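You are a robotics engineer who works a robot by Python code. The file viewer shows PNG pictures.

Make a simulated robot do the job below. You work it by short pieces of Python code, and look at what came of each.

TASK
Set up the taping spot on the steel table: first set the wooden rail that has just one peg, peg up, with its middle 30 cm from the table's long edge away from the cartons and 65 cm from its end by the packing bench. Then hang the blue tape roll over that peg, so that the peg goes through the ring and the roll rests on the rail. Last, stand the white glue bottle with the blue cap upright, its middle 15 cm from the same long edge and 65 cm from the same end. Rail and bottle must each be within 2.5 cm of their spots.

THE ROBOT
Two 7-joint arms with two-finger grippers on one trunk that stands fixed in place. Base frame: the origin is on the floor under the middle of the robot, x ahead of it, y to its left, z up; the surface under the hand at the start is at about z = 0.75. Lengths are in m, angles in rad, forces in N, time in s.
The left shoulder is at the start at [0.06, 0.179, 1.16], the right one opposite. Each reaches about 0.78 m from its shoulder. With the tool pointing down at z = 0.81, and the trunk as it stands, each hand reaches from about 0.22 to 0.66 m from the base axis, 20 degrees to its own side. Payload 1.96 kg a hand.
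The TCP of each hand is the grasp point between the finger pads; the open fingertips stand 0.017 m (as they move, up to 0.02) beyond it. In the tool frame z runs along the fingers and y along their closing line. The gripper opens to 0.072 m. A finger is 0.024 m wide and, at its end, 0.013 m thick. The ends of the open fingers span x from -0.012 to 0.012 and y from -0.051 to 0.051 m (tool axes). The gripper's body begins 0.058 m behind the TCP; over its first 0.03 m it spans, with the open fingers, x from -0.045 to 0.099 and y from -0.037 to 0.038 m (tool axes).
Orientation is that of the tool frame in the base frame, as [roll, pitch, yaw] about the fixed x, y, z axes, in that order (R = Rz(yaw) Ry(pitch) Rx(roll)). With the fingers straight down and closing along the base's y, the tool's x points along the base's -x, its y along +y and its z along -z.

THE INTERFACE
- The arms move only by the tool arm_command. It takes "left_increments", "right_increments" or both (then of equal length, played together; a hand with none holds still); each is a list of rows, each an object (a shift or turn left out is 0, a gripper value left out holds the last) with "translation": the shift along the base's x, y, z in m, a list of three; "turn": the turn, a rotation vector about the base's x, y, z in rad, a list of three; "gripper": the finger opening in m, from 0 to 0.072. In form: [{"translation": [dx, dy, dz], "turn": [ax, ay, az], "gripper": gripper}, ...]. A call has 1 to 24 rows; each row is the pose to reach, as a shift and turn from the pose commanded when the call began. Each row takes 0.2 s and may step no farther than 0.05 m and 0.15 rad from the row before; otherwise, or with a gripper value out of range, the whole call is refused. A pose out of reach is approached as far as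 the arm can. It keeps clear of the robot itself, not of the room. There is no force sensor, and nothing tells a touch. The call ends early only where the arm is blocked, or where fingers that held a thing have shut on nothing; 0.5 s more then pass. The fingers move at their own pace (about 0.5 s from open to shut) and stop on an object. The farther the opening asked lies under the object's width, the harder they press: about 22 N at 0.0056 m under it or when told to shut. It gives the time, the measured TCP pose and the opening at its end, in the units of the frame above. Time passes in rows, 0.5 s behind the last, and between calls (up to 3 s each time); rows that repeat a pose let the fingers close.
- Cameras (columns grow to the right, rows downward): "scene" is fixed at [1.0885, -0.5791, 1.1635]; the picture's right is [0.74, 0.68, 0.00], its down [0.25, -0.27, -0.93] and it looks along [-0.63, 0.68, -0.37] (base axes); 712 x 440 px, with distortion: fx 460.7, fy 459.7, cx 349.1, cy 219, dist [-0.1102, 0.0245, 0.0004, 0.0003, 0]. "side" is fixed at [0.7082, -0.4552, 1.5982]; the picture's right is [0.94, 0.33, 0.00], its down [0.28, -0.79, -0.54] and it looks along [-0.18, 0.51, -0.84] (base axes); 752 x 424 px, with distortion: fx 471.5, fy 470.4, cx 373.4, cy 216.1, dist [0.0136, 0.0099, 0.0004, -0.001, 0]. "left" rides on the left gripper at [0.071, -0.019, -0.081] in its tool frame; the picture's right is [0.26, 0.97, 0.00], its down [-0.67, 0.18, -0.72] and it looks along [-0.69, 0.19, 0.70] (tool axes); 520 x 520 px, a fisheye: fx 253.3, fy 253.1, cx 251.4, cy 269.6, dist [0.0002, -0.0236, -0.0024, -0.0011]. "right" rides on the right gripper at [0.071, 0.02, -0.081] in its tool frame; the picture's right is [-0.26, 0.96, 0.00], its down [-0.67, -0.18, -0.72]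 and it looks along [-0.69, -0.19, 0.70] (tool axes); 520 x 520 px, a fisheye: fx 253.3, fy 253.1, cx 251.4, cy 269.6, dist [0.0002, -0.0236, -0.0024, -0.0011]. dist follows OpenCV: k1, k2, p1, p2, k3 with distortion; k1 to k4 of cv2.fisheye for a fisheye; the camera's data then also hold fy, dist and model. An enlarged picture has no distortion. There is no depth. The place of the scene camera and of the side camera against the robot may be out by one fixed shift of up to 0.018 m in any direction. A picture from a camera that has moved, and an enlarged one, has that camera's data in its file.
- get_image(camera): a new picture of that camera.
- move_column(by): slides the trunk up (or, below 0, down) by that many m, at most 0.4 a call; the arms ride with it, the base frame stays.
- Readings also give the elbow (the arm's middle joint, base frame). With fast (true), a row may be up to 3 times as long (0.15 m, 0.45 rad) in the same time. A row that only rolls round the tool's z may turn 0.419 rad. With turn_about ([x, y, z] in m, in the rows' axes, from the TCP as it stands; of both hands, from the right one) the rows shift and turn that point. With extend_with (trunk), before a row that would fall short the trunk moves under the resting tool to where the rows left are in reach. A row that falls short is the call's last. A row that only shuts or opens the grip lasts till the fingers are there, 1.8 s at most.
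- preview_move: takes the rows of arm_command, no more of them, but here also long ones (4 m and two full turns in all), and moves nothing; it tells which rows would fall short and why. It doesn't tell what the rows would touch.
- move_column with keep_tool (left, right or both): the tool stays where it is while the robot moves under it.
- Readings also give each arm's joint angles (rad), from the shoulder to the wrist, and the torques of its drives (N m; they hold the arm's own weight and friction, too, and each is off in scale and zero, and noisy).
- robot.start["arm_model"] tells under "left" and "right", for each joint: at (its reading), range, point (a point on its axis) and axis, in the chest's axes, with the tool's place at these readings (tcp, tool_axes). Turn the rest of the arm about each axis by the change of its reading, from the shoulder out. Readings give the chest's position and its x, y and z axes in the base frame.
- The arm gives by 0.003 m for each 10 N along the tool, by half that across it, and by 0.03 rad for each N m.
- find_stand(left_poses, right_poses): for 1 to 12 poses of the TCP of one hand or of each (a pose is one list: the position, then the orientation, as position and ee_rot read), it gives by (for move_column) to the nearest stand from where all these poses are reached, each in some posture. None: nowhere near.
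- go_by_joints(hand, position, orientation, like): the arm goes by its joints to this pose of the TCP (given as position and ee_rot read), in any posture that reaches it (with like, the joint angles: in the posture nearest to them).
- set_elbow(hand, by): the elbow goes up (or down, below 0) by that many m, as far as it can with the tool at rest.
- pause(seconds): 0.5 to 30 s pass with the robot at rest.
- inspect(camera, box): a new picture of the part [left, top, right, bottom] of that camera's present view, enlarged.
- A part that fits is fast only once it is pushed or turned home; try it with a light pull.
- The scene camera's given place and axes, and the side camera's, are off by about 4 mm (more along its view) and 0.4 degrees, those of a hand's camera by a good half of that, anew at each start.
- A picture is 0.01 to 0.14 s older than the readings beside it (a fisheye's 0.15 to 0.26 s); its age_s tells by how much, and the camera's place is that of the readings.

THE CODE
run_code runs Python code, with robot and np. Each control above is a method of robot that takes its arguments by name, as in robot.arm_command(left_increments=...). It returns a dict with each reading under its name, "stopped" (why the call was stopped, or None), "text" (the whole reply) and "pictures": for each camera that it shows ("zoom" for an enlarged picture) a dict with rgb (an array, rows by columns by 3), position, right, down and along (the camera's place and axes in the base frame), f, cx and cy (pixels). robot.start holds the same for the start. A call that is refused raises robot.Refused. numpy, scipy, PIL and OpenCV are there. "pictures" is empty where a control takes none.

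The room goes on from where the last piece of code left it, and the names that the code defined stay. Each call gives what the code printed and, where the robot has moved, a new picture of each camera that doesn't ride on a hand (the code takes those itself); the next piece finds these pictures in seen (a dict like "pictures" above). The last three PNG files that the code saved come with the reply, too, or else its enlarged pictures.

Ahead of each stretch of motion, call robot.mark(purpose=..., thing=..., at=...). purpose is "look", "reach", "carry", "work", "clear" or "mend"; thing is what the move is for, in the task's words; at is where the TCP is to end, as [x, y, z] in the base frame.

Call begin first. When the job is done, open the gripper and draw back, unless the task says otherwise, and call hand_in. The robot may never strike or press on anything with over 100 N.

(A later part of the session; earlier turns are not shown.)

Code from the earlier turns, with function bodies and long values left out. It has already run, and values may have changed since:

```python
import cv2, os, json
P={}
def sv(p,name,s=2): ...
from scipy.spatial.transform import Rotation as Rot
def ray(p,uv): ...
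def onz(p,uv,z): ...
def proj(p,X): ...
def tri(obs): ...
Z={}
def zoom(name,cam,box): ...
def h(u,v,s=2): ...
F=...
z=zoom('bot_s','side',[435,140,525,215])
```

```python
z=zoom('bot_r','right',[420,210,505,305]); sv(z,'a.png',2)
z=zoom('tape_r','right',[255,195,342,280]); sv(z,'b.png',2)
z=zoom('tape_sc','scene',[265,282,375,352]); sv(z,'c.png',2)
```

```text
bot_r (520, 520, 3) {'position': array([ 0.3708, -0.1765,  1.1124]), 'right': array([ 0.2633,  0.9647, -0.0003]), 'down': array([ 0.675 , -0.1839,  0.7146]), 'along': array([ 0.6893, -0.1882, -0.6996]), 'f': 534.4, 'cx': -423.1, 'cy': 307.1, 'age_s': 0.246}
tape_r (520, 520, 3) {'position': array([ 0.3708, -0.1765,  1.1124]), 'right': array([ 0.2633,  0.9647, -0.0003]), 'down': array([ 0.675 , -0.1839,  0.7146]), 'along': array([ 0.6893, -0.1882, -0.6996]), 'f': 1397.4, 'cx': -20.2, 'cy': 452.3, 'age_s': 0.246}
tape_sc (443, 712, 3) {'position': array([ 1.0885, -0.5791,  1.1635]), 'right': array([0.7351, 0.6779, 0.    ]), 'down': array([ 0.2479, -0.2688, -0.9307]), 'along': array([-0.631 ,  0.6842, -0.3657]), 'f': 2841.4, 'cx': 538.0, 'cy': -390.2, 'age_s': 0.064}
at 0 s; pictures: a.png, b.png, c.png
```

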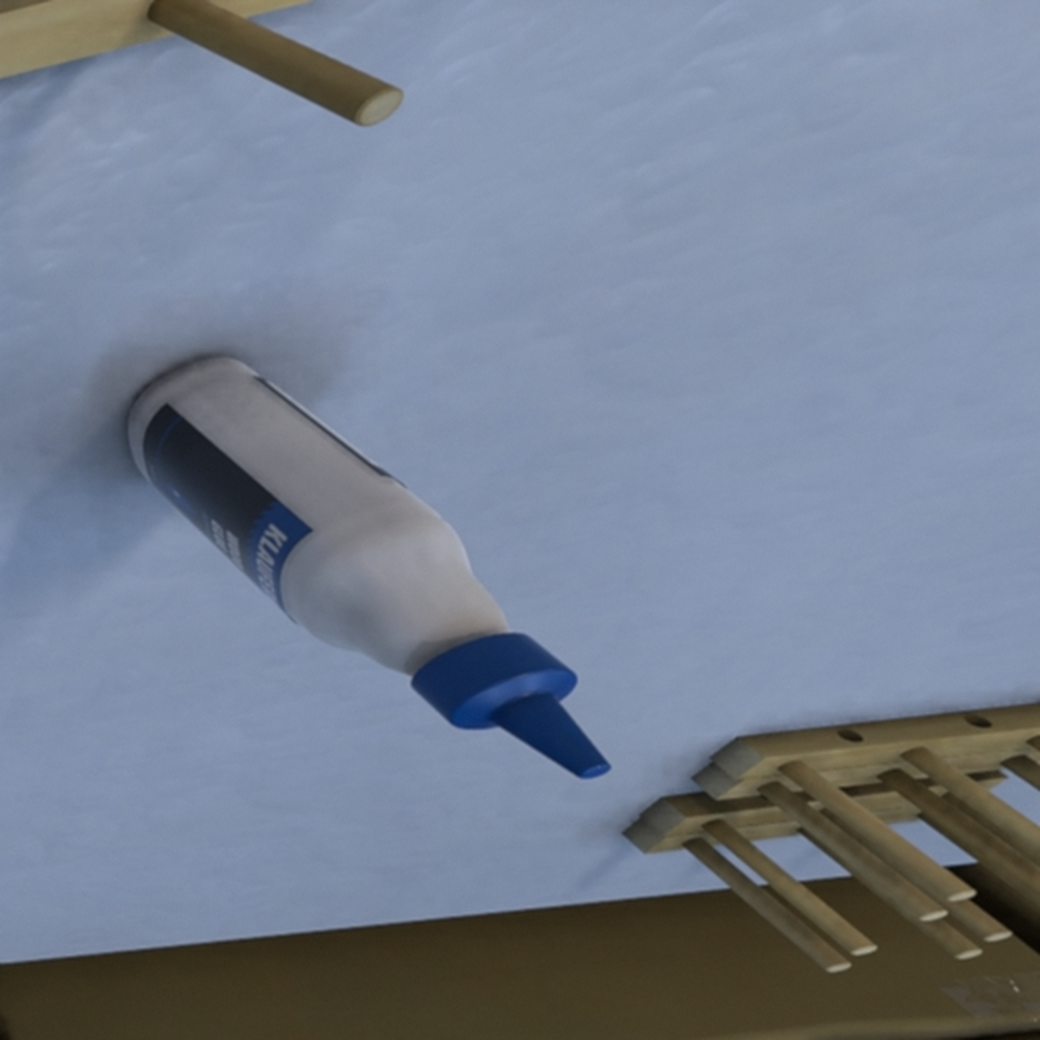

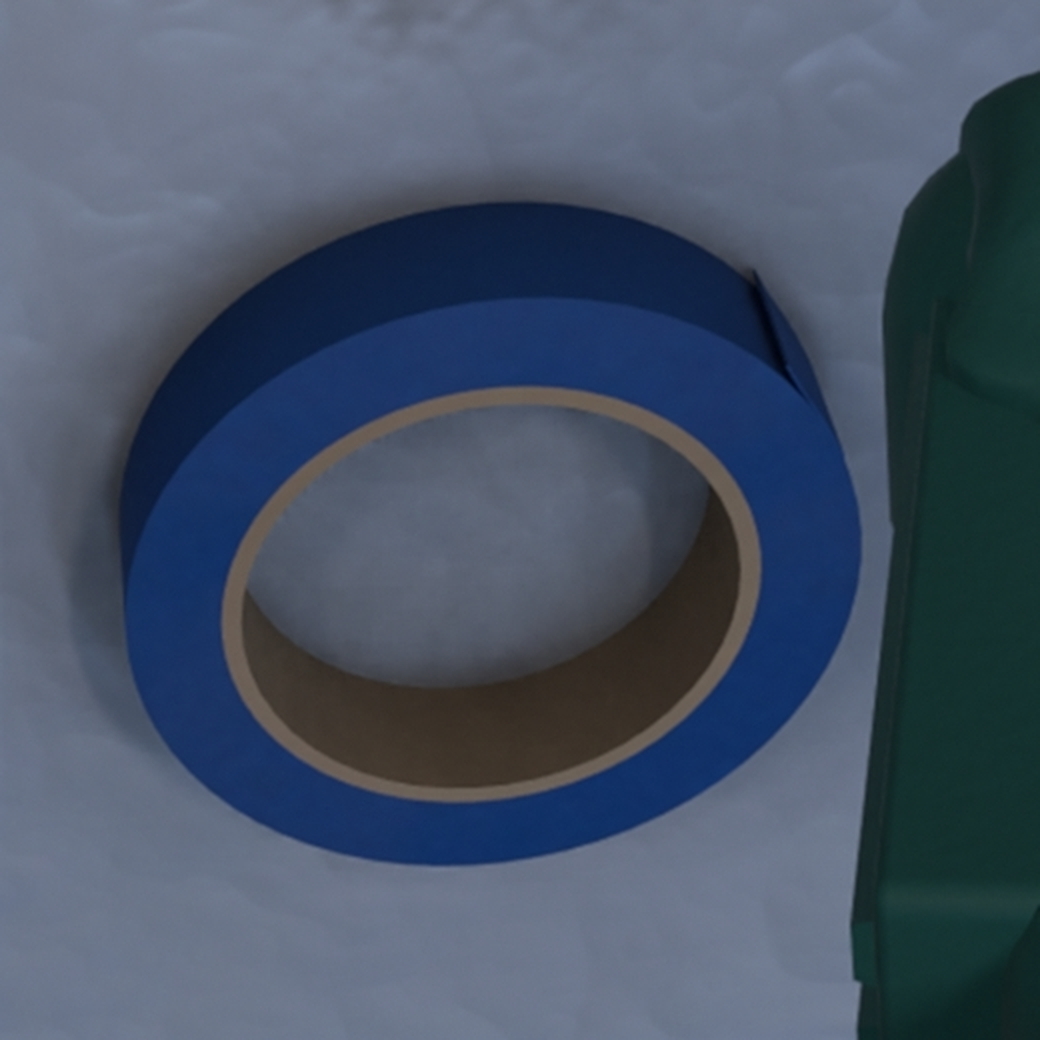

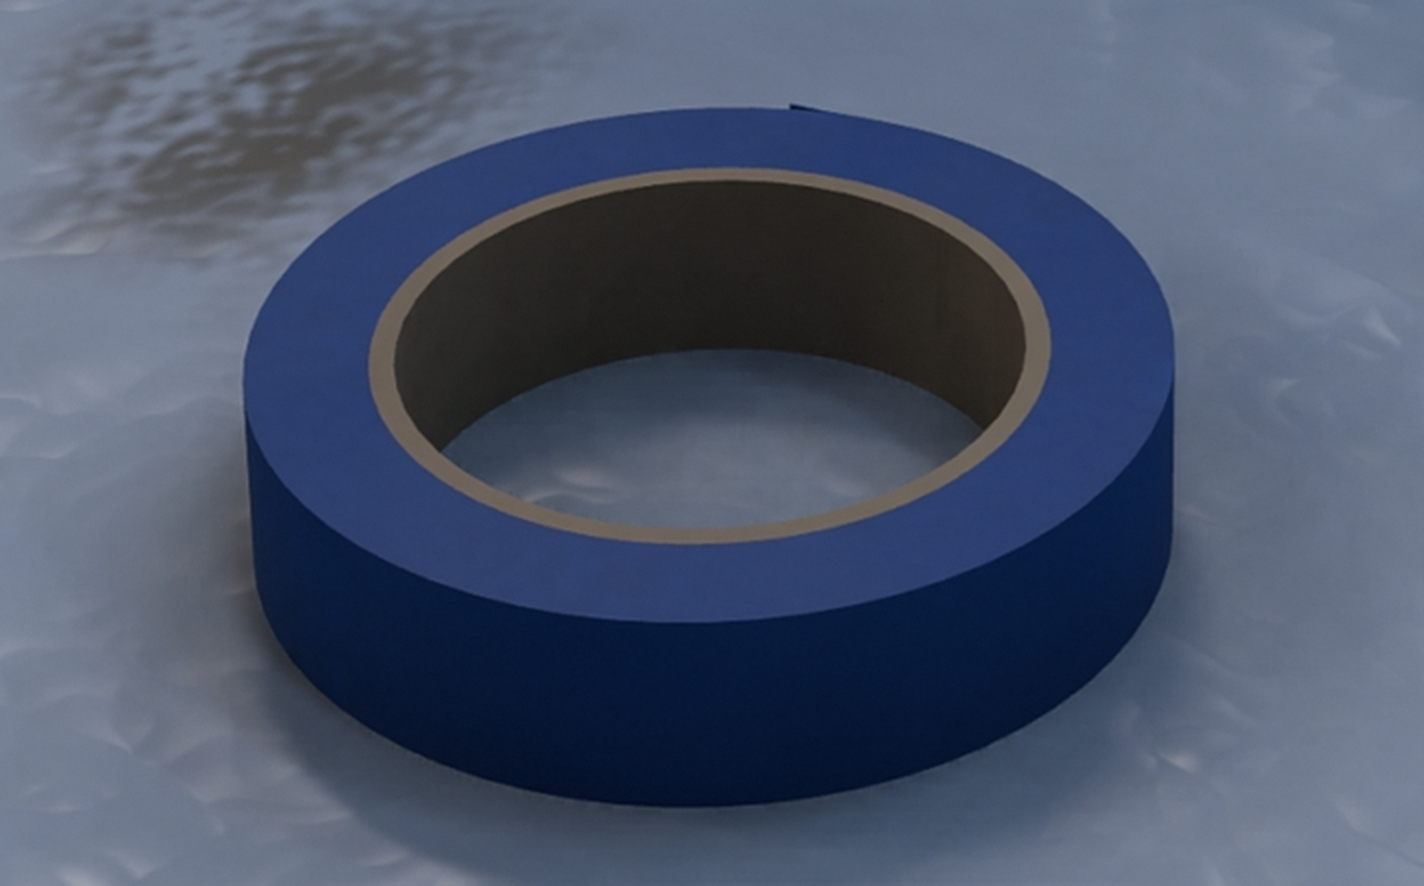

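```python
z=zoom('tape_l','left',[25,160,95,232]); sv(z,'a.png',2)
z=zoom('tape_s','side',[335,292,460,372]); sv(z,'b.png',2)
z=zoom('rail_sc','scene',[315,198,425,268]); sv(z,'c.png',2)
```

```text
tape_l (520, 520, 3) {'position': array([0.3845, 0.1722, 1.1469]), 'right': array([-0.2615,  0.9652, -0.0009]), 'down': array([0.6731, 0.183 , 0.7165]), 'along': array([ 0.6917,  0.1866, -0.6976]), 'f': 686.9, 'cx': 1014.7, 'cy': 565.2, 'age_s': 0.194}
tape_s (421, 752, 3) {'position': array([ 0.7082, -0.4552,  1.5982]), 'right': array([0.9438, 0.3305, 0.    ]), 'down': array([ 0.2782, -0.7944, -0.5399]), 'along': array([-0.1784,  0.5096, -0.8417]), 'f': 2482.2, 'cx': 249.1, 'cy': -400.4, 'age_s': 0.086}
rail_sc (443, 712, 3) {'position': array([ 1.0885, -0.5791,  1.1635]), 'right': array([0.7351, 0.6779, 0.    ]), 'down': array([ 0.2479, -0.2688, -0.9307]), 'along': array([-0.631 ,  0.6842, -0.3657]), 'f': 2895.7, 'cx': 223.6, 'cy': 132.8, 'age_s': 0.064}
at 0 s; pictures: a.png, b.png, c.png
```

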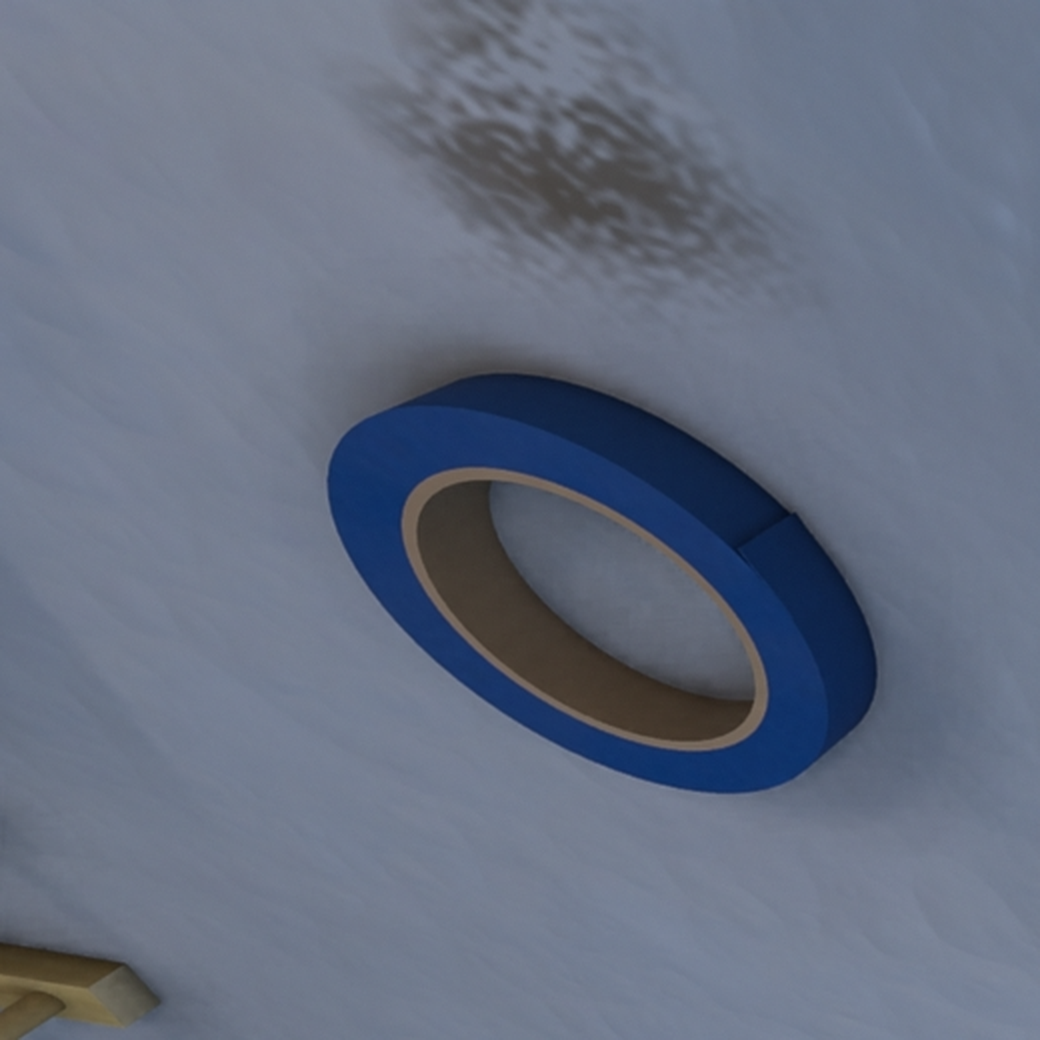

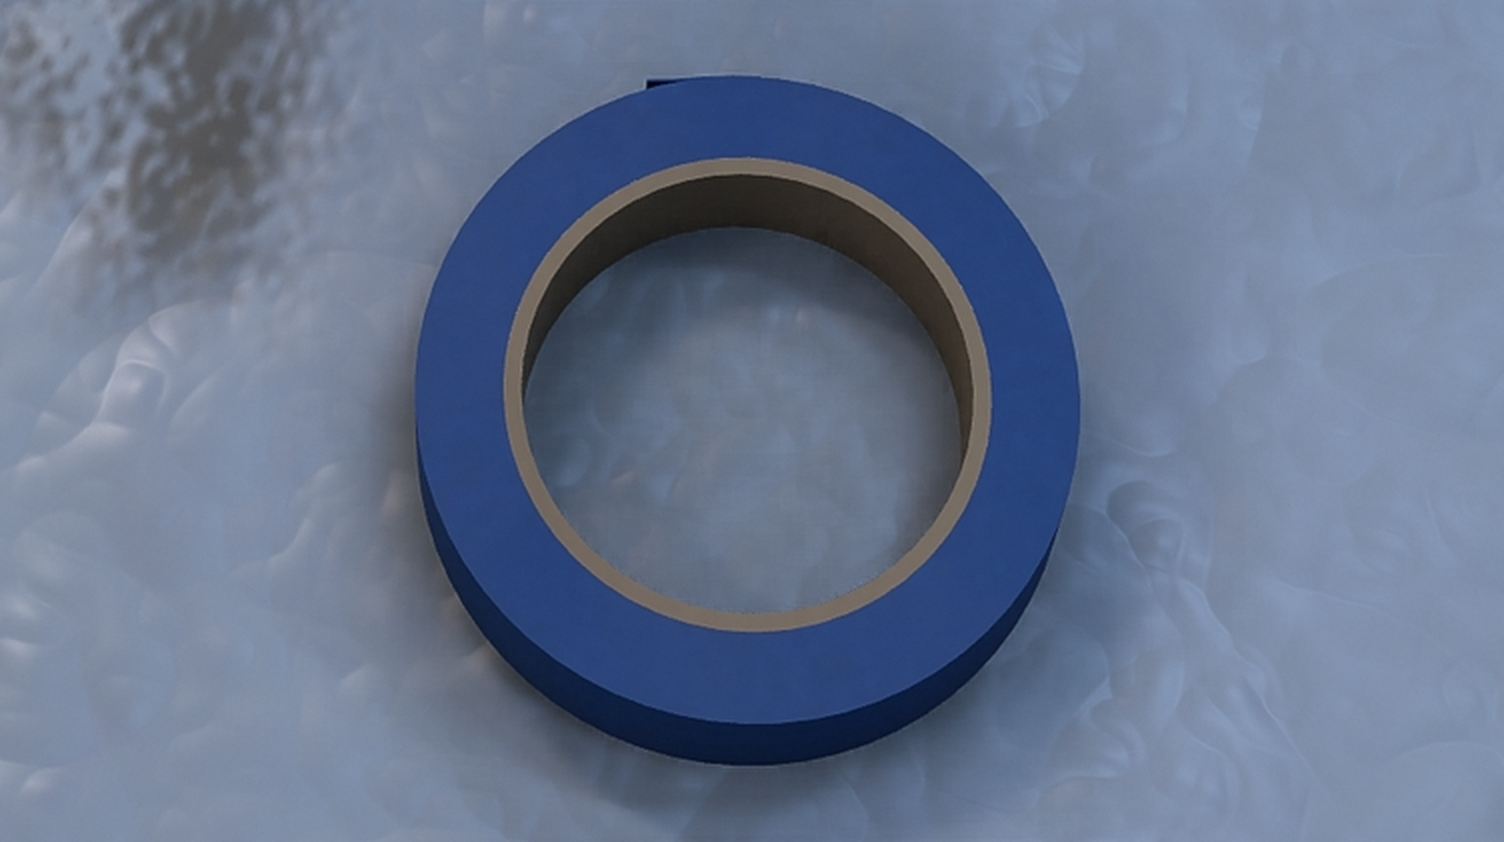

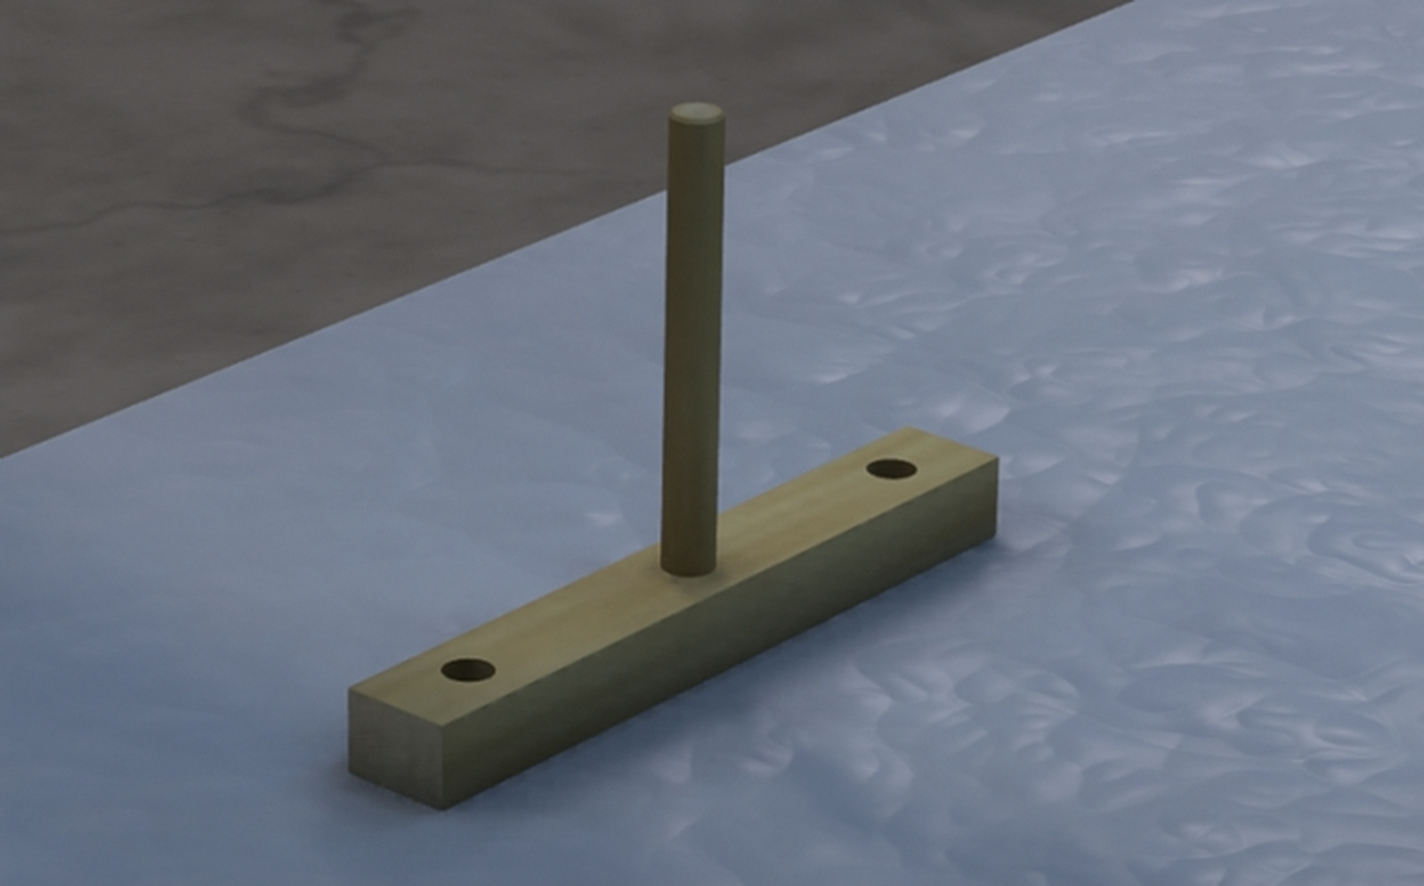

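```python
from scipy.optimize import least_squares
cams=['right','left','side','scene']
OBS={}
sc={'holeR':(468,669),'holeL':(891,468),'pegtop':(697,110),'tNR':(348,689),'tFR':(443,725),'tNL':(911,427),'tFL':(999,458)}
for k,v in F.items():
    OBS[k]=[('right','rail_r',v[0]),('left','rail_l',v[1]),('side','rail_s',v[2]),('scene','rail_sc',sc[k])]
OBS['bNR']=[('right','rail_r',(99,589)),('left','rail_l',(180,341)),('side','rail_s',(572,754)),('scene','rail_sc',(348,772))]
OBS['bFR']=[('right','rail_r',(83,659)),('side','rail_s',(681,787)),('scene','rail_sc',(443,810))]
OBS['tip']=[('right','bot_r',(596,771)),('left','bot_l',(427,938)),('side','bot_s',(851,97)),('scene','bot_sc',(751,72))]
OBS['flapT']=[('right','tape_r',(787,368)),('left','tape_l',(738,547)),('side','tape_s',(647,80)),('scene','tape_sc',(791,104))]
OBS['flapB']=[('right','tape_r',(755,270)),('left','tape_l',(795,513))]
OBS['labTL']=[('right','bot_r',(313,530)),('side','bot_s',(590,483)),('scene','bot_sc',(569,440))]
OBS['labBL']=[('right','bot_r',(167,404)),('side','bot_s',(526,719)),('scene','bot_sc',(543,733))]
names=list(OBS)
def corr(p,c):
    q=dict(p);R=Rot.from_rotvec(c[3:]).as_matrix()
    q['position']=p['position']+c[:3]
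    for a in ['right','down','along']: q[a]=R@p[a]
    return q
X0=np.array([tri([(Z[z],h(*uv)) for c,z,uv in OBS[k]])[0] for k in names])
def res(x):
    C=x[:24].reshape(4,6).copy(); sh=x[24:27]; X=x[27:].reshape(-1,3); r=[]
    r+=list(C[:2,:3].ravel()/0.0015)+list(C[:2,3:].ravel()/0.003)+list(C[2:,:3].ravel()/0.003)+list(C[2:,3:].ravel()/0.005)+list(sh/0.008)
    C[2:,:3]+=sh
    D=dict(zip(names,X))
    for k in names:
        for c,z,uv in OBS[k]:
            q=corr(Z[z],C[cams.index(c)]); d=ray(q,h(*uv))[0]; v=D[k]-q['position']
            r+=list((v-d*(v@d))/0.0003)
    zt=np.array([D[k][2] for k in ['holeR','holeL','tNR','tFR','tNL','tFL']]); r+=list((zt-zt.mean())/0.0002)
    zb=np.array([D[k][2] for k in ['bNR','bFR','flapB']]); r+=list((zb-zb.mean())/0.0004)
    r+=list((D['pegtop'][:2]-(D['holeR'][:2]+D['holeL'][:2])/2)/0.0003)
    return np.array(r)
s=least_squares(res,np.r_[np.zeros(27),X0.ravel()])
C=s.x[:24].reshape(4,6).copy(); C[2:,:3]+=s.x[24:27]; CC=dict(zip(cams,C)); print(s.cost,C)
D=dict(zip(names,s.x[27:].reshape(-1,3)))
for k in names: print(k,D[k])
zt=np.mean([D[k][2] for k in ['bNR','bFR']]);print('table',zt)
print(onz(corr(Z['rcorner'],CC['right']),[[225,428],[520,319],[255,454]],zt))
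print(onz(corr(Z['lend'],CC['left']),[[145,343],[20,250],[300,362]],zt))
print(onz(corr(Z['rend'],CC['right']),[[182,194],[222,228],[445,348],[520,340]],zt))
print(onz(corr(Z['rail_sc'],CC['scene']),[h(0,458),h(1135,0)],zt))
print(onz(corr(Z['rail_s'],CC['side']),[h(0,307),h(156,0)],zt))
def circ(P2):
    A=np.c_[2*P2[:,:2],np.ones(len(P2))];b=(P2[:,:2]**2).sum(1);x=np.linalg.lstsq(A,b,rcond=None)[0];return x[:2],np.sqrt(x[2]+x[0]**2+x[1]**2)
q=corr(Z['tape_s'],CC['side']);ztop=D['flapT'][2]
print(circ(onz(q,[h(*p) for p in [(416,385),(1080,405),(745,75),(755,723)]],ztop)),circ(onz(q,[h(*p) for p in [(523,390),(973,400),(742,174),(752,614)]],ztop)))
q=corr(Z['tape_r'],CC['right'])
print(circ(onz(q,[h(*p) for p in [(126,615),(861,545),(540,297),(445,865)]],ztop)),circ(onz(q,[h(*p) for p in [(243,620),(740,570),(525,405),(458,788)]],ztop)))
q=corr(Z['tape_sc'],CC['scene'])
print(circ(onz(q,[h(*p) for p in [(244,380),(1175,355),(730,107),(690,623)]],ztop)),circ(onz(q,[h(*p) for p in [(394,362),(1025,345),(725,181),(695,528)]],ztop)))
```

```text
17.097386579256504 [[ 0.0011 -0.0006 -0.0015 -0.0034  0.0012  0.0016]
 [-0.0011  0.0005  0.0018  0.0005  0.0004 -0.0007]
 [ 0.0025  0.0016 -0.0101  0.0009 -0.0024 -0.0011]
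 [-0.0008  0.0018 -0.0092  0.0009 -0.0032 -0.0057]]
holeR [0.5429 0.0266 0.7659]
holeL [0.5428 0.1326 0.766 ]
pegtop [0.5429 0.0796 0.8441]
tNR [0.5332 0.0099 0.7657]
tFR [0.5529 0.0099 0.7658]
tNL [0.5334 0.1495 0.7657]
tFL [0.5528 0.1494 0.7657]
bNR [0.5332 0.01   0.7513]
bFR [0.5526 0.01   0.751 ]
tip [0.7238 0.1578 0.9258]
flapT [ 0.6259 -0.1247  0.7758]
flapB [ 0.6261 -0.1246  0.7512]
labTL [0.7004 0.1344 0.839 ]
labBL [0.7008 0.1343 0.7649]
table 0.7511674485650783
[[ 0.4038 -0.6519  0.7512]
 [ 0.3999 -0.1973  0.7512]
 [ 0.4469 -0.6521  0.7512]]
[[ 1.221  -0.6506  0.7512]
 [ 1.0138 -0.6502  0.7512]
 [ 1.2225 -0.449   0.7512]]
[[ 0.8327 -0.6512  0.7512]
 [ 0.8948 -0.6505  0.7512]
 [ 1.2229 -0.5483  0.7512]
 [ 1.2229 -0.4505  0.7512]]
[[0.4044 0.0577 0.7512]
 [0.4037 0.3938 0.7512]]
[[0.4036 0.064  0.7512]
 [0.4037 0.1386 0.7512]]
(array([ 0.659 , -0.1715]), np.float64(0.056048144018749)) (array([ 0.6591, -0.1717]), np.float64(0.03803021664246943))
(array([ 0.6594, -0.1718]), np.float64(0.05599209547429715)) (array([ 0.6596, -0.1717]), np.float64(0.037963756820322145))
(array([ 0.6594, -0.1713]), np.float64(0.05607813596905893)) (array([ 0.6593, -0.1714]), np.float64(0.03794280143069993))
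at 0 s; pictures: none, as the robot has not moved
```

```python
z=zoom('hl','scene',[310,5,430,105]); sv(np.clip(z['rgb']*1.8,0,255),'a.png',2)
z=zoom('hr','scene',[150,40,270,145]); sv(np.clip(z['rgb']*1.8,0,255),'b.png',2)
z=zoom('hs','side',[170,150,320,280]); sv(np.clip(z['rgb']*1.8,0,255),'c.png',2)
```

```text
hl (443, 712, 3) {'position': array([ 1.0885, -0.5791,  1.1635]), 'right': array([0.7351, 0.6779, 0.    ]), 'down': array([ 0.2479, -0.2688, -0.9307]), 'along': array([-0.631 ,  0.6842, -0.3657]), 'f': 1933.7, 'cx': 265.6, 'cy': 925.7, 'age_s': 0.064}
hr (443, 712, 3) {'position': array([ 1.0885, -0.5791,  1.1635]), 'right': array([0.7351, 0.6779, 0.    ]), 'down': array([ 0.2479, -0.2688, -0.9307]), 'along': array([-0.631 ,  0.6842, -0.3657]), 'f': 1823.7, 'cx': 923.2, 'cy': 737.9, 'age_s': 0.064}
hs (421, 752, 3) {'position': array([ 0.7082, -0.4552,  1.5982]), 'right': array([0.9438, 0.3305, 0.    ]), 'down': array([ 0.2782, -0.7944, -0.5399]), 'along': array([-0.1784,  0.5096, -0.8417]), 'f': 1522.2, 'cx': 788.9, 'cy': 213.8, 'age_s': 0.086}
at 0 s; pictures: a.png, b.png, c.png
```

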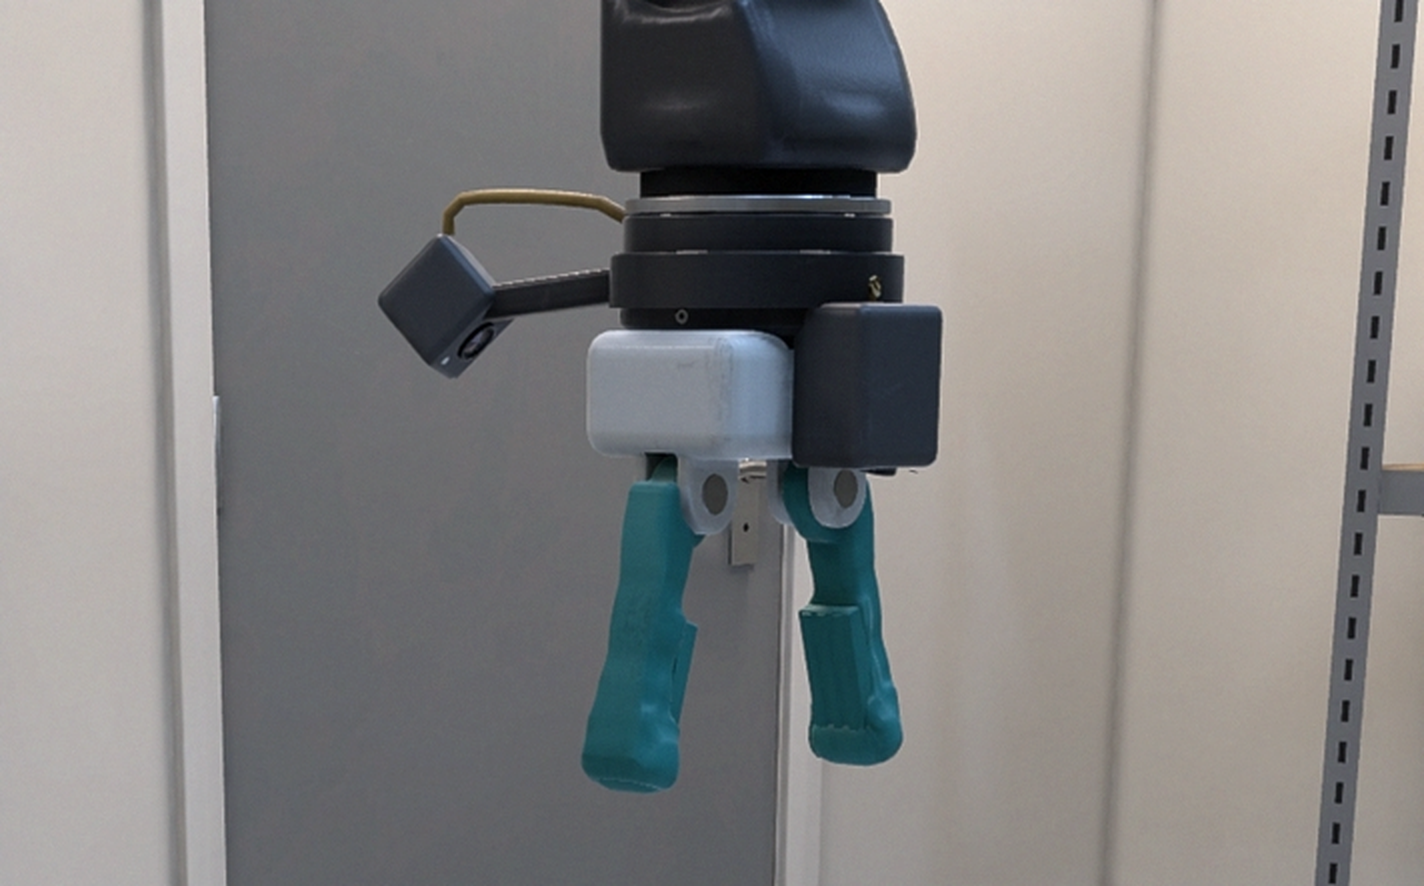

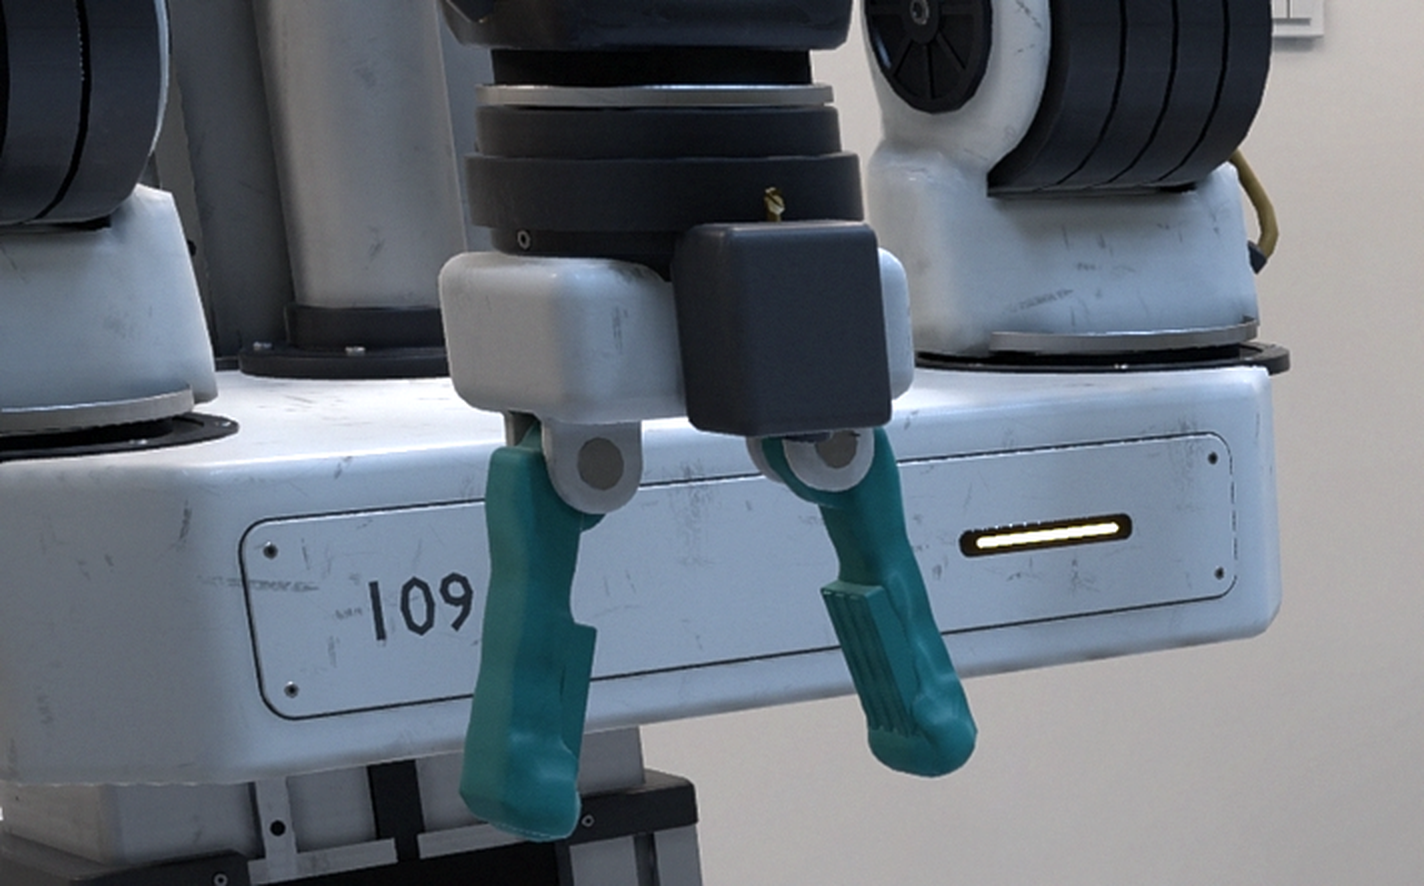

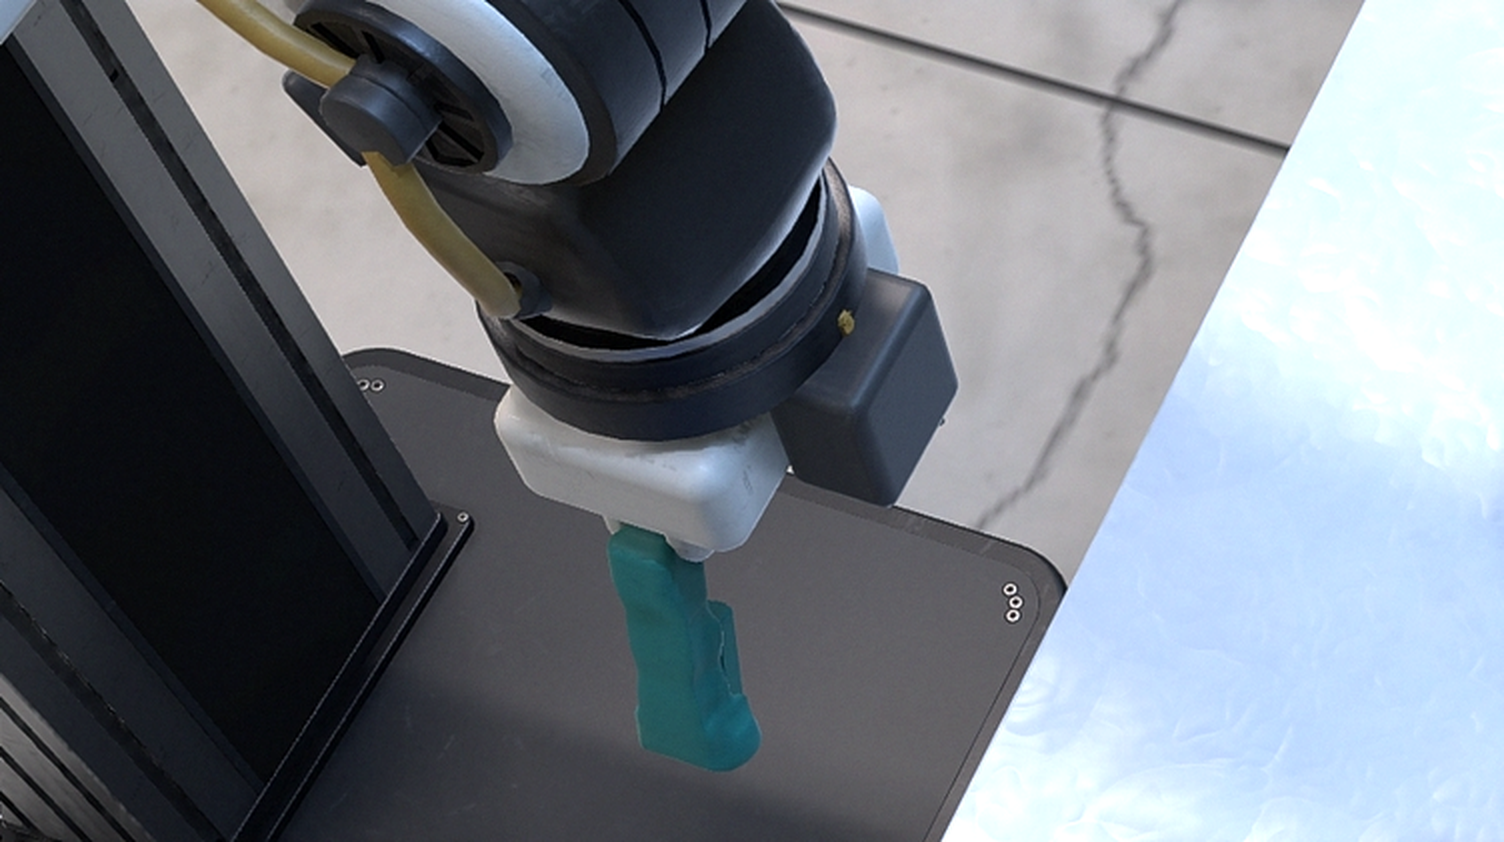

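```python
def onplane(p,uv,n,pt):
    d=ray(p,uv);o=p['position'];return o+d*(((pt-o)@n)/(d@n))[:,None]
pr=np.array(robot.start['right_position'])
q=corr(Z['hr'],CC['scene'])
print('pad',onplane(q,[h(845,591),h(890,731),h(925,775),h(500,448),h(485,812)],np.array([1,0,0]),pr)-pr)
print('hinge',onplane(q,[h(602,463),h(836,445)],np.array([1,0,0]),pr+[0.012,0,0])-pr)
pl=np.array(robot.start['left_position'])
q=corr(Z['hl'],CC['scene'])
print('pad',onplane(q,[h(822,612),h(838,728),h(858,764)],np.array([1,0,0]),pl)-pl)
print('cam',onplane(q,[h(378,300),h(448,379),h(440,234),h(497,290),h(448,195)],np.array([0,1,0]),pl+[0,-0.028,0])-pl)
# bottle base outline
bc=D['tip'][:2]
pts=[]
for zn,c,uv in [('bot_s','side',[(497,700),(512,742),(545,768),(610,782),(700,779),(780,762),(825,735)]),('bot_l','left',[(468,150),(500,128),(550,118),(600,130),(640,165),(675,230)]),('bot_r','right',[(128,425),(140,392),(175,368),(215,357),(245,365)]),('bot_sc','scene',[(545,778),(600,803),(680,818),(760,822),(805,812)])]:
    X=onz(corr(Z[zn],CC[c]),[h(*p) for p in uv],0.754)[:,:2]-bc; pts.append(X); print(c,X.tolist())
pts=np.vstack(pts)
def rs(x):
    a,b,ph,n=x;u=pts@[np.cos(ph),np.sin(ph)];v=pts@[-np.sin(ph),np.cos(ph)];return (abs(u/a)**n+abs(v/b)**n)**(1/n)-1
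s2=least_squares(rs,[0.033,0.02,0.7,2.5]);print(s2.x,np.degrees(s2.x[2]),s2.fun)
R0=np.diag([-1.,1,-1])
def TR(tilt,az): return Rot.from_euler('z',az,degrees=True)*Rot.from_euler('y',-tilt,degrees=True)*Rot.from_matrix(R0)
def pose(p,R): return [float(v) for v in list(p)+list(R.as_euler('xyz'))]
print(TR(35,0).as_matrix())
for t in [30,35,40,45,50]:
    print(t,'L',robot.find_stand(left_poses=[pose([0.543,0.08,0.82],TR(t,-10)),pose([0.703,0,0.82],TR(t,-10)),pose([0.703,0,0.86],TR(t,-10))])['text'])
for t in [25,30,35,40]:
    print(t,'R',robot.find_stand(right_poses=[pose([0.659,-0.219,0.773],TR(t,0)),pose([0.703,-0.048,0.788],TR(t,0)),pose([0.703,-0.048,0.89],TR(t,0))])['text'])
```

```text
pad [[-0.      0.0311  0.0213]
 [-0.      0.0385 -0.0073]
 [-0.      0.0458 -0.0173]
 [-0.     -0.0382  0.0539]
 [-0.     -0.0505 -0.011 ]]
hinge [[ 0.012  -0.025   0.0512]
 [ 0.012   0.0246  0.0508]]
pad [[ 0.      0.0317  0.022 ]
 [-0.      0.0396 -0.0066]
 [-0.      0.0485 -0.0162]]
cam [[-0.0964 -0.028   0.0945]
 [-0.0725 -0.028   0.0764]
 [-0.0749 -0.028   0.1095]
 [-0.056  -0.028   0.0967]
 [-0.0722 -0.028   0.1182]]
side [[-0.029517681824156927, -0.013094550277093414], [-0.024502720519150256, -0.021605291788686226], [-0.017170417957609208, -0.025337283138877092], [-0.004783577731828026, -0.02436931112324328], [0.011185028874435954, -0.018043294048180974], [0.02469901476046521, -0.009194208226298156], [0.03149676478623531, -0.0002499113691955268]]
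left [[-0.018530720774468046, -0.024837229615952083], [-0.025680168139771697, -0.01918637097053713], [-0.03072318536457641, -0.009878625797914375], [-0.030371398046222575, 3.506034267367064e-05], [-0.02376963752033856, 0.008894751521803773], [-0.008937541463242993, 0.018149630533473238]]
right [[-0.004771670172479925, -0.024550404180546243], [-0.021286110293369576, -0.025727311199968766], [-0.03015842957573267, -0.01682793536897989], [-0.03175545791448375, -0.004074439301226612], [-0.02474191357414457, 0.008468509852740641]]
scene [[-0.020708140258683505, -0.02468060105211503], [-0.004597399584175488, -0.027168634982514678], [0.01287170130181392, -0.021245633873954978], [0.027461779602727332, -0.010482824521536843], [0.03276389209398822, 0.00114840298820304]]
[0.033  0.0222 0.4705 2.4373] 26.959515338471697 [-0.0223 -0.0046 -0.0105 -0.0468 -0.0456 -0.023   0.0092 -0.0132 -0.0288
 -0.0227 -0.029  -0.0585 -0.0876 -0.0393  0.0478  0.0459 -0.0108 -0.042
  0.0091  0.0694  0.1176  0.0937  0.0364]
[[-0.8192  0.      0.5736]
 [ 0.      1.      0.    ]
 [-0.5736  0.     -0.8192]]
30 L by: None
35 L by: None
40 L by: -0.2
45 L by: -0.2
50 L by: -0.2
25 R by: None
30 R by: None
35 R by: -0.2
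40 R by: -0.2
at 0 s; pictures: scene, side
```

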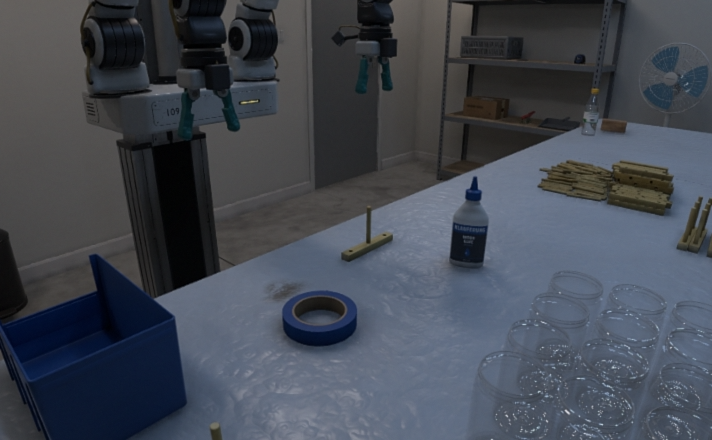

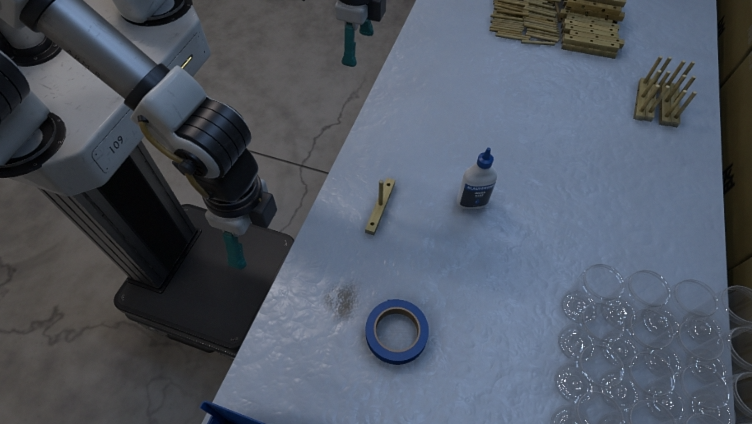

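```python
qs=corr(P['scene'],CC['scene']);qr=corr(P['right'],CC['right']);qd=corr(P['side'],CC['side'])
print('bin',onz(qs,[h(372,805)],0.751),onz(qr,[h(255,328),h(333,475)],0.751),tri([(qs,h(190,510)),(qr,h(175,403))]))
print('jars',onz(qd,[[562,305],[558,345],[555,385]],0.751))
for nm,a,b in [('drop',(710,695),(676,694)),('droptip',(734,659),(689,651)),('250',(706,738),(678,753))]:
    X,e=tri([(corr(Z['bot_s'],CC['side']),h(*a)),(corr(Z['bot_sc'],CC['scene']),h(*b))]);d=X[:2]-bc
    print(nm,X,e,np.linalg.norm(d),np.degrees(np.arctan2(d[1],d[0]))+90)
for t in [45,50,55,60]:
    print(t,robot.find_stand(left_poses=[pose([0.724,0.158,0.835],TR(t,30)),pose([0.724,0.158,0.87],TR(t,30)),pose([0.553,0,0.835],TR(t,0))])['text'])
```

```text
bin [[ 0.6612 -0.3996  0.751 ]] [[ 0.4429 -0.4023  0.751 ]
 [ 0.6014 -0.4059  0.751 ]] (array([ 0.4382, -0.4008,  0.8752]), [0.0013507079194311675, 0.0013507079194312903])
jars [[ 0.936  -0.0162  0.751 ]
 [ 0.9386 -0.0958  0.751 ]
 [ 0.9425 -0.1677  0.751 ]]
drop [0.7318 0.1375 0.7838] [6.83261533923827e-05, 6.832615339243976e-05] 0.02181997405618205 21.588057846814763
droptip [0.7337 0.1383 0.7952] [0.00018397387158941428, 0.00018397387158947963] 0.021932883407501772 27.004162032358103
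250 [0.7335 0.1385 0.769 ] [5.368710813622593e-05, 5.36871081362701e-05] 0.021681929364251926 26.730089231164712
45 by: -0.2
50 by: -0.2
55 by: -0.2
60 by: -0.2
at 0 s; pictures: scene, side
```

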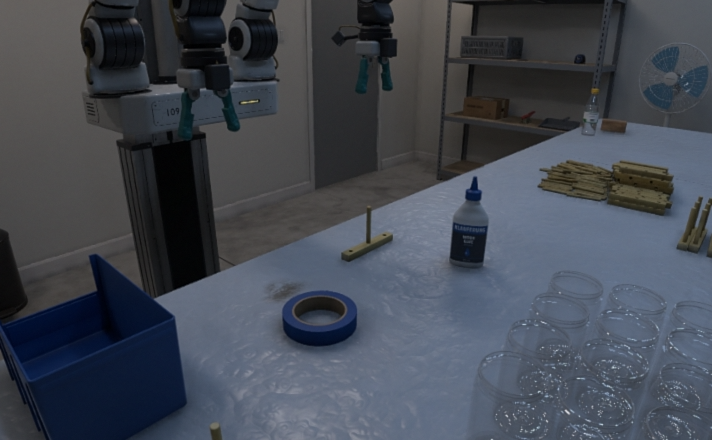

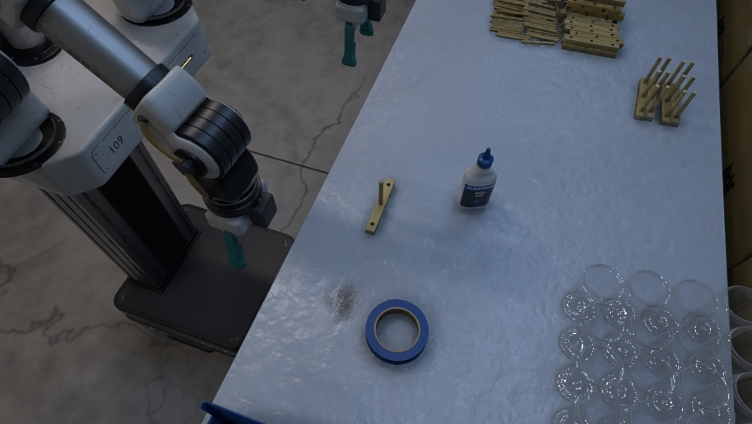

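```python
from scipy.interpolate import PchipInterpolator
S=dict(robot.start)
def upd(r):
    for k,v in r.items():
        if k not in('pictures',): S[k]=v
    return r
def cur(hand): return np.array(S[hand+'_position']),Rot.from_euler('xyz',S[hand+'_ee_rot'])
def rows(hand,wps,n,ease=True,grip=None,start=None):
    """wps: list of (pos,Rot); grip: opening, or function of the row number"""
    p0,Rc=start or cur(hand)
    K=np.array([np.zeros(6)]+[np.r_[np.array(p)-p0,(R*Rc.inv()).as_rotvec()] for p,R in wps])
    d=np.diff(K,axis=0);L=np.maximum(np.linalg.norm(d[:,:3],axis=1),np.linalg.norm(d[:,3:],axis=1)/3);s=np.r_[0,np.cumsum(L)]/L.sum()
    t=np.arange(1,n+1)/n
    u=0.25*t+0.75*(3*t*t-2*t**3) if ease else t
    Y=PchipInterpolator(s,K)(np.clip(u,0,1));out=[]
    for i,y in enumerate(Y):
        r={'translation':y[:3].tolist(),'turn':y[3:].tolist()}
        g=grip(i) if callable(grip) else grip
        if g is not None:r['gripper']=float(g)
        out.append(r)
    return out
def show(hand):
    p,R=cur(hand);z=R.as_matrix()[:,2];y=R.as_matrix()[:,1]
    print(hand,'stopped',S['stopped'],'t',S['clock'],p,'tilt %.1f az %.1f yz %.3f'%(np.degrees(np.arccos(-z[2])),np.degrees(np.arctan2(-y[0],y[1])),y[2]),'w',S[hand+'_width'],'q',S[hand+'_joint angles'],'tq',S[hand+'_joint torques'],'chest',S['chest position'])
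def go(hand,rw,**k):
    r=upd(robot.arm_command(**{hand+'_increments':rw},**k));show(hand);return r
def prev(hand,rw):
    print(robot.preview_move(**{hand+'_increments':rw})['text'])
def longrows(hand,wps):
    p0,Rc=cur(hand);return [{'translation':(np.array(p)-p0).tolist(),'turn':(R*Rc.inv()).as_rotvec().tolist()} for p,R in wps]
Rr=TR(45,-10);zr=Rr.as_matrix()[:,2]
peg=np.array([0.543,0.0797,0.812]);gr=peg-0.008*zr
RT=np.array([0.7035,-0.001]);BT=np.array([0.5535,-0.001])
robot.mark(purpose='reach',thing='wooden rail with one peg',at=gr.tolist())
r=upd(robot.move_column(by=-0.19));print(r['text'])
plr=gr+np.r_[RT-peg[:2],0]
rw=rows('left',[(gr-0.05*zr+[-0.005,0.004,0],Rr),(gr,Rr)],11,grip=0.045)
prev('left',rw)
prev('left',longrows('left',[(gr-0.05*zr,Rr),(gr,Rr),(gr+[0,0,0.035],Rr),(plr+[0,0,0.035],Rr),(plr,Rr)]))
```

```text
clock: 2.9
left_position: [0.4554, 0.194, 0.8775]
left_ee_rot: [3.141, 0.0, -3.141]
left_width: 0.072
left_joint angles: [0.037, 0.319, 0.002, 1.861, 0.0, 0.96, -0.037]
left_joint torques: [0.33, -7.19, -0.07, -5.58, 0.06, -0.13, -0.02]
left_elbow: [0.1793, 0.1818, 1.22]
right_position: [0.4406, -0.1961, 0.842]
right_ee_rot: [3.141, -0.002, 3.14]
right_width: 0.0718
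right_joint angles: [-0.066, 0.347, -0.126, 1.957, 0.058, 0.841, -0.089]
right_joint torques: [0.51, -9.94, -0.77, -5.18, 0.0, -0.1, -0.02]
right_elbow: [0.1839, -0.1749, 1.2107]
trunk travel left (down, up): [-0.515, 0.475]
chest position: [0.0016, -0.0, 0.9709]
chest axes: [[1.0, 0.0, -0.0018], [0.0, 1.0, 0.0], [0.0018, 0.0, 1.0]]
every row is in reach
every row is in reach
at 3 s; pictures: scene, side
```

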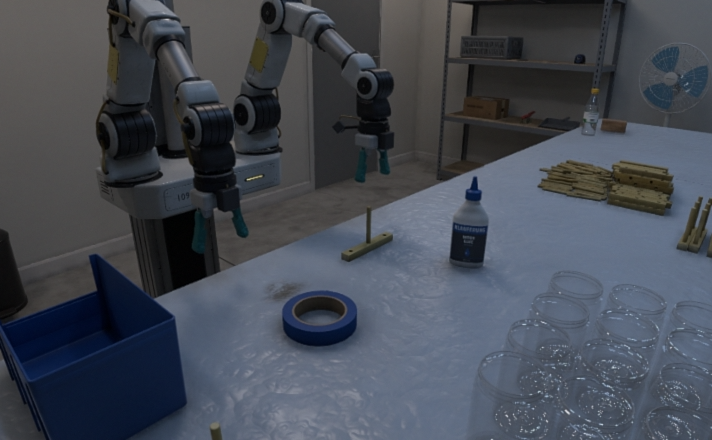

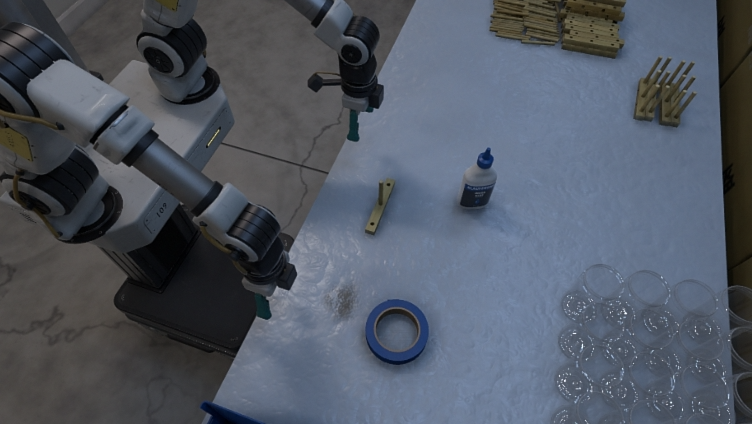

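```python
go('left',rw)
def hcorr(p,hand):
    # the fitted mount error, carried along with the camera
    p0=P[hand];A0=np.stack([p0['right'],p0['down'],p0['along']],1);A=np.stack([p['right'],p['down'],p['along']],1);M=A@A0.T
    return corr(p,np.r_[M@CC[hand][:3],M@CC[hand][3:]])
def fix(p,cam): return hcorr(p,cam) if cam in('left','right') else corr(p,CC[cam])
def look(name,cam,X,half,fn,gain=1.5):
    p=fix(robot.get_image(camera=cam)['pictures'][cam],cam);u,v=proj(p,X)[0];H,W=p['rgb'].shape[:2];hw=half*W/H
    z=robot.inspect(camera=cam,box=[int(max(0,u-hw)),int(max(0,v-half)),int(min(W,u+hw)),int(min(H,v+half))])['pictures']['zoom']
    z=fix(z,cam);Z[name]=z;sv(np.clip(z['rgb']*gain,0,255),fn,2);return z
look('a','left',peg,130,'a.png');look('b','scene',peg,50,'b.png');look('c','side',peg,45,'c.png')
print(proj(Z['a'],[D['pegtop'],D['holeR'],D['holeL'],cur('left')[0]+0.008*zr])*2)
```

```text
left stopped None t 6.2 [0.5372 0.0797 0.8168] tilt 45.0 az -9.9 yz -0.000 w 0.0447 q [-0.239, 0.473, -0.023, 2.096, 0.113, -0.215, -0.072] tq [-0.3, -8.41, -0.33, -4.71, 0.04, -1.01, -0.02] chest [0.0017, -0.0002, 0.9709]
[[475.5942 771.9303]
 [224.6264 196.0547]
 [913.0835 329.7716]
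 [510.2562 555.6435]]
at 6 s; pictures: scene, side, a.png, b.png, c.png
```

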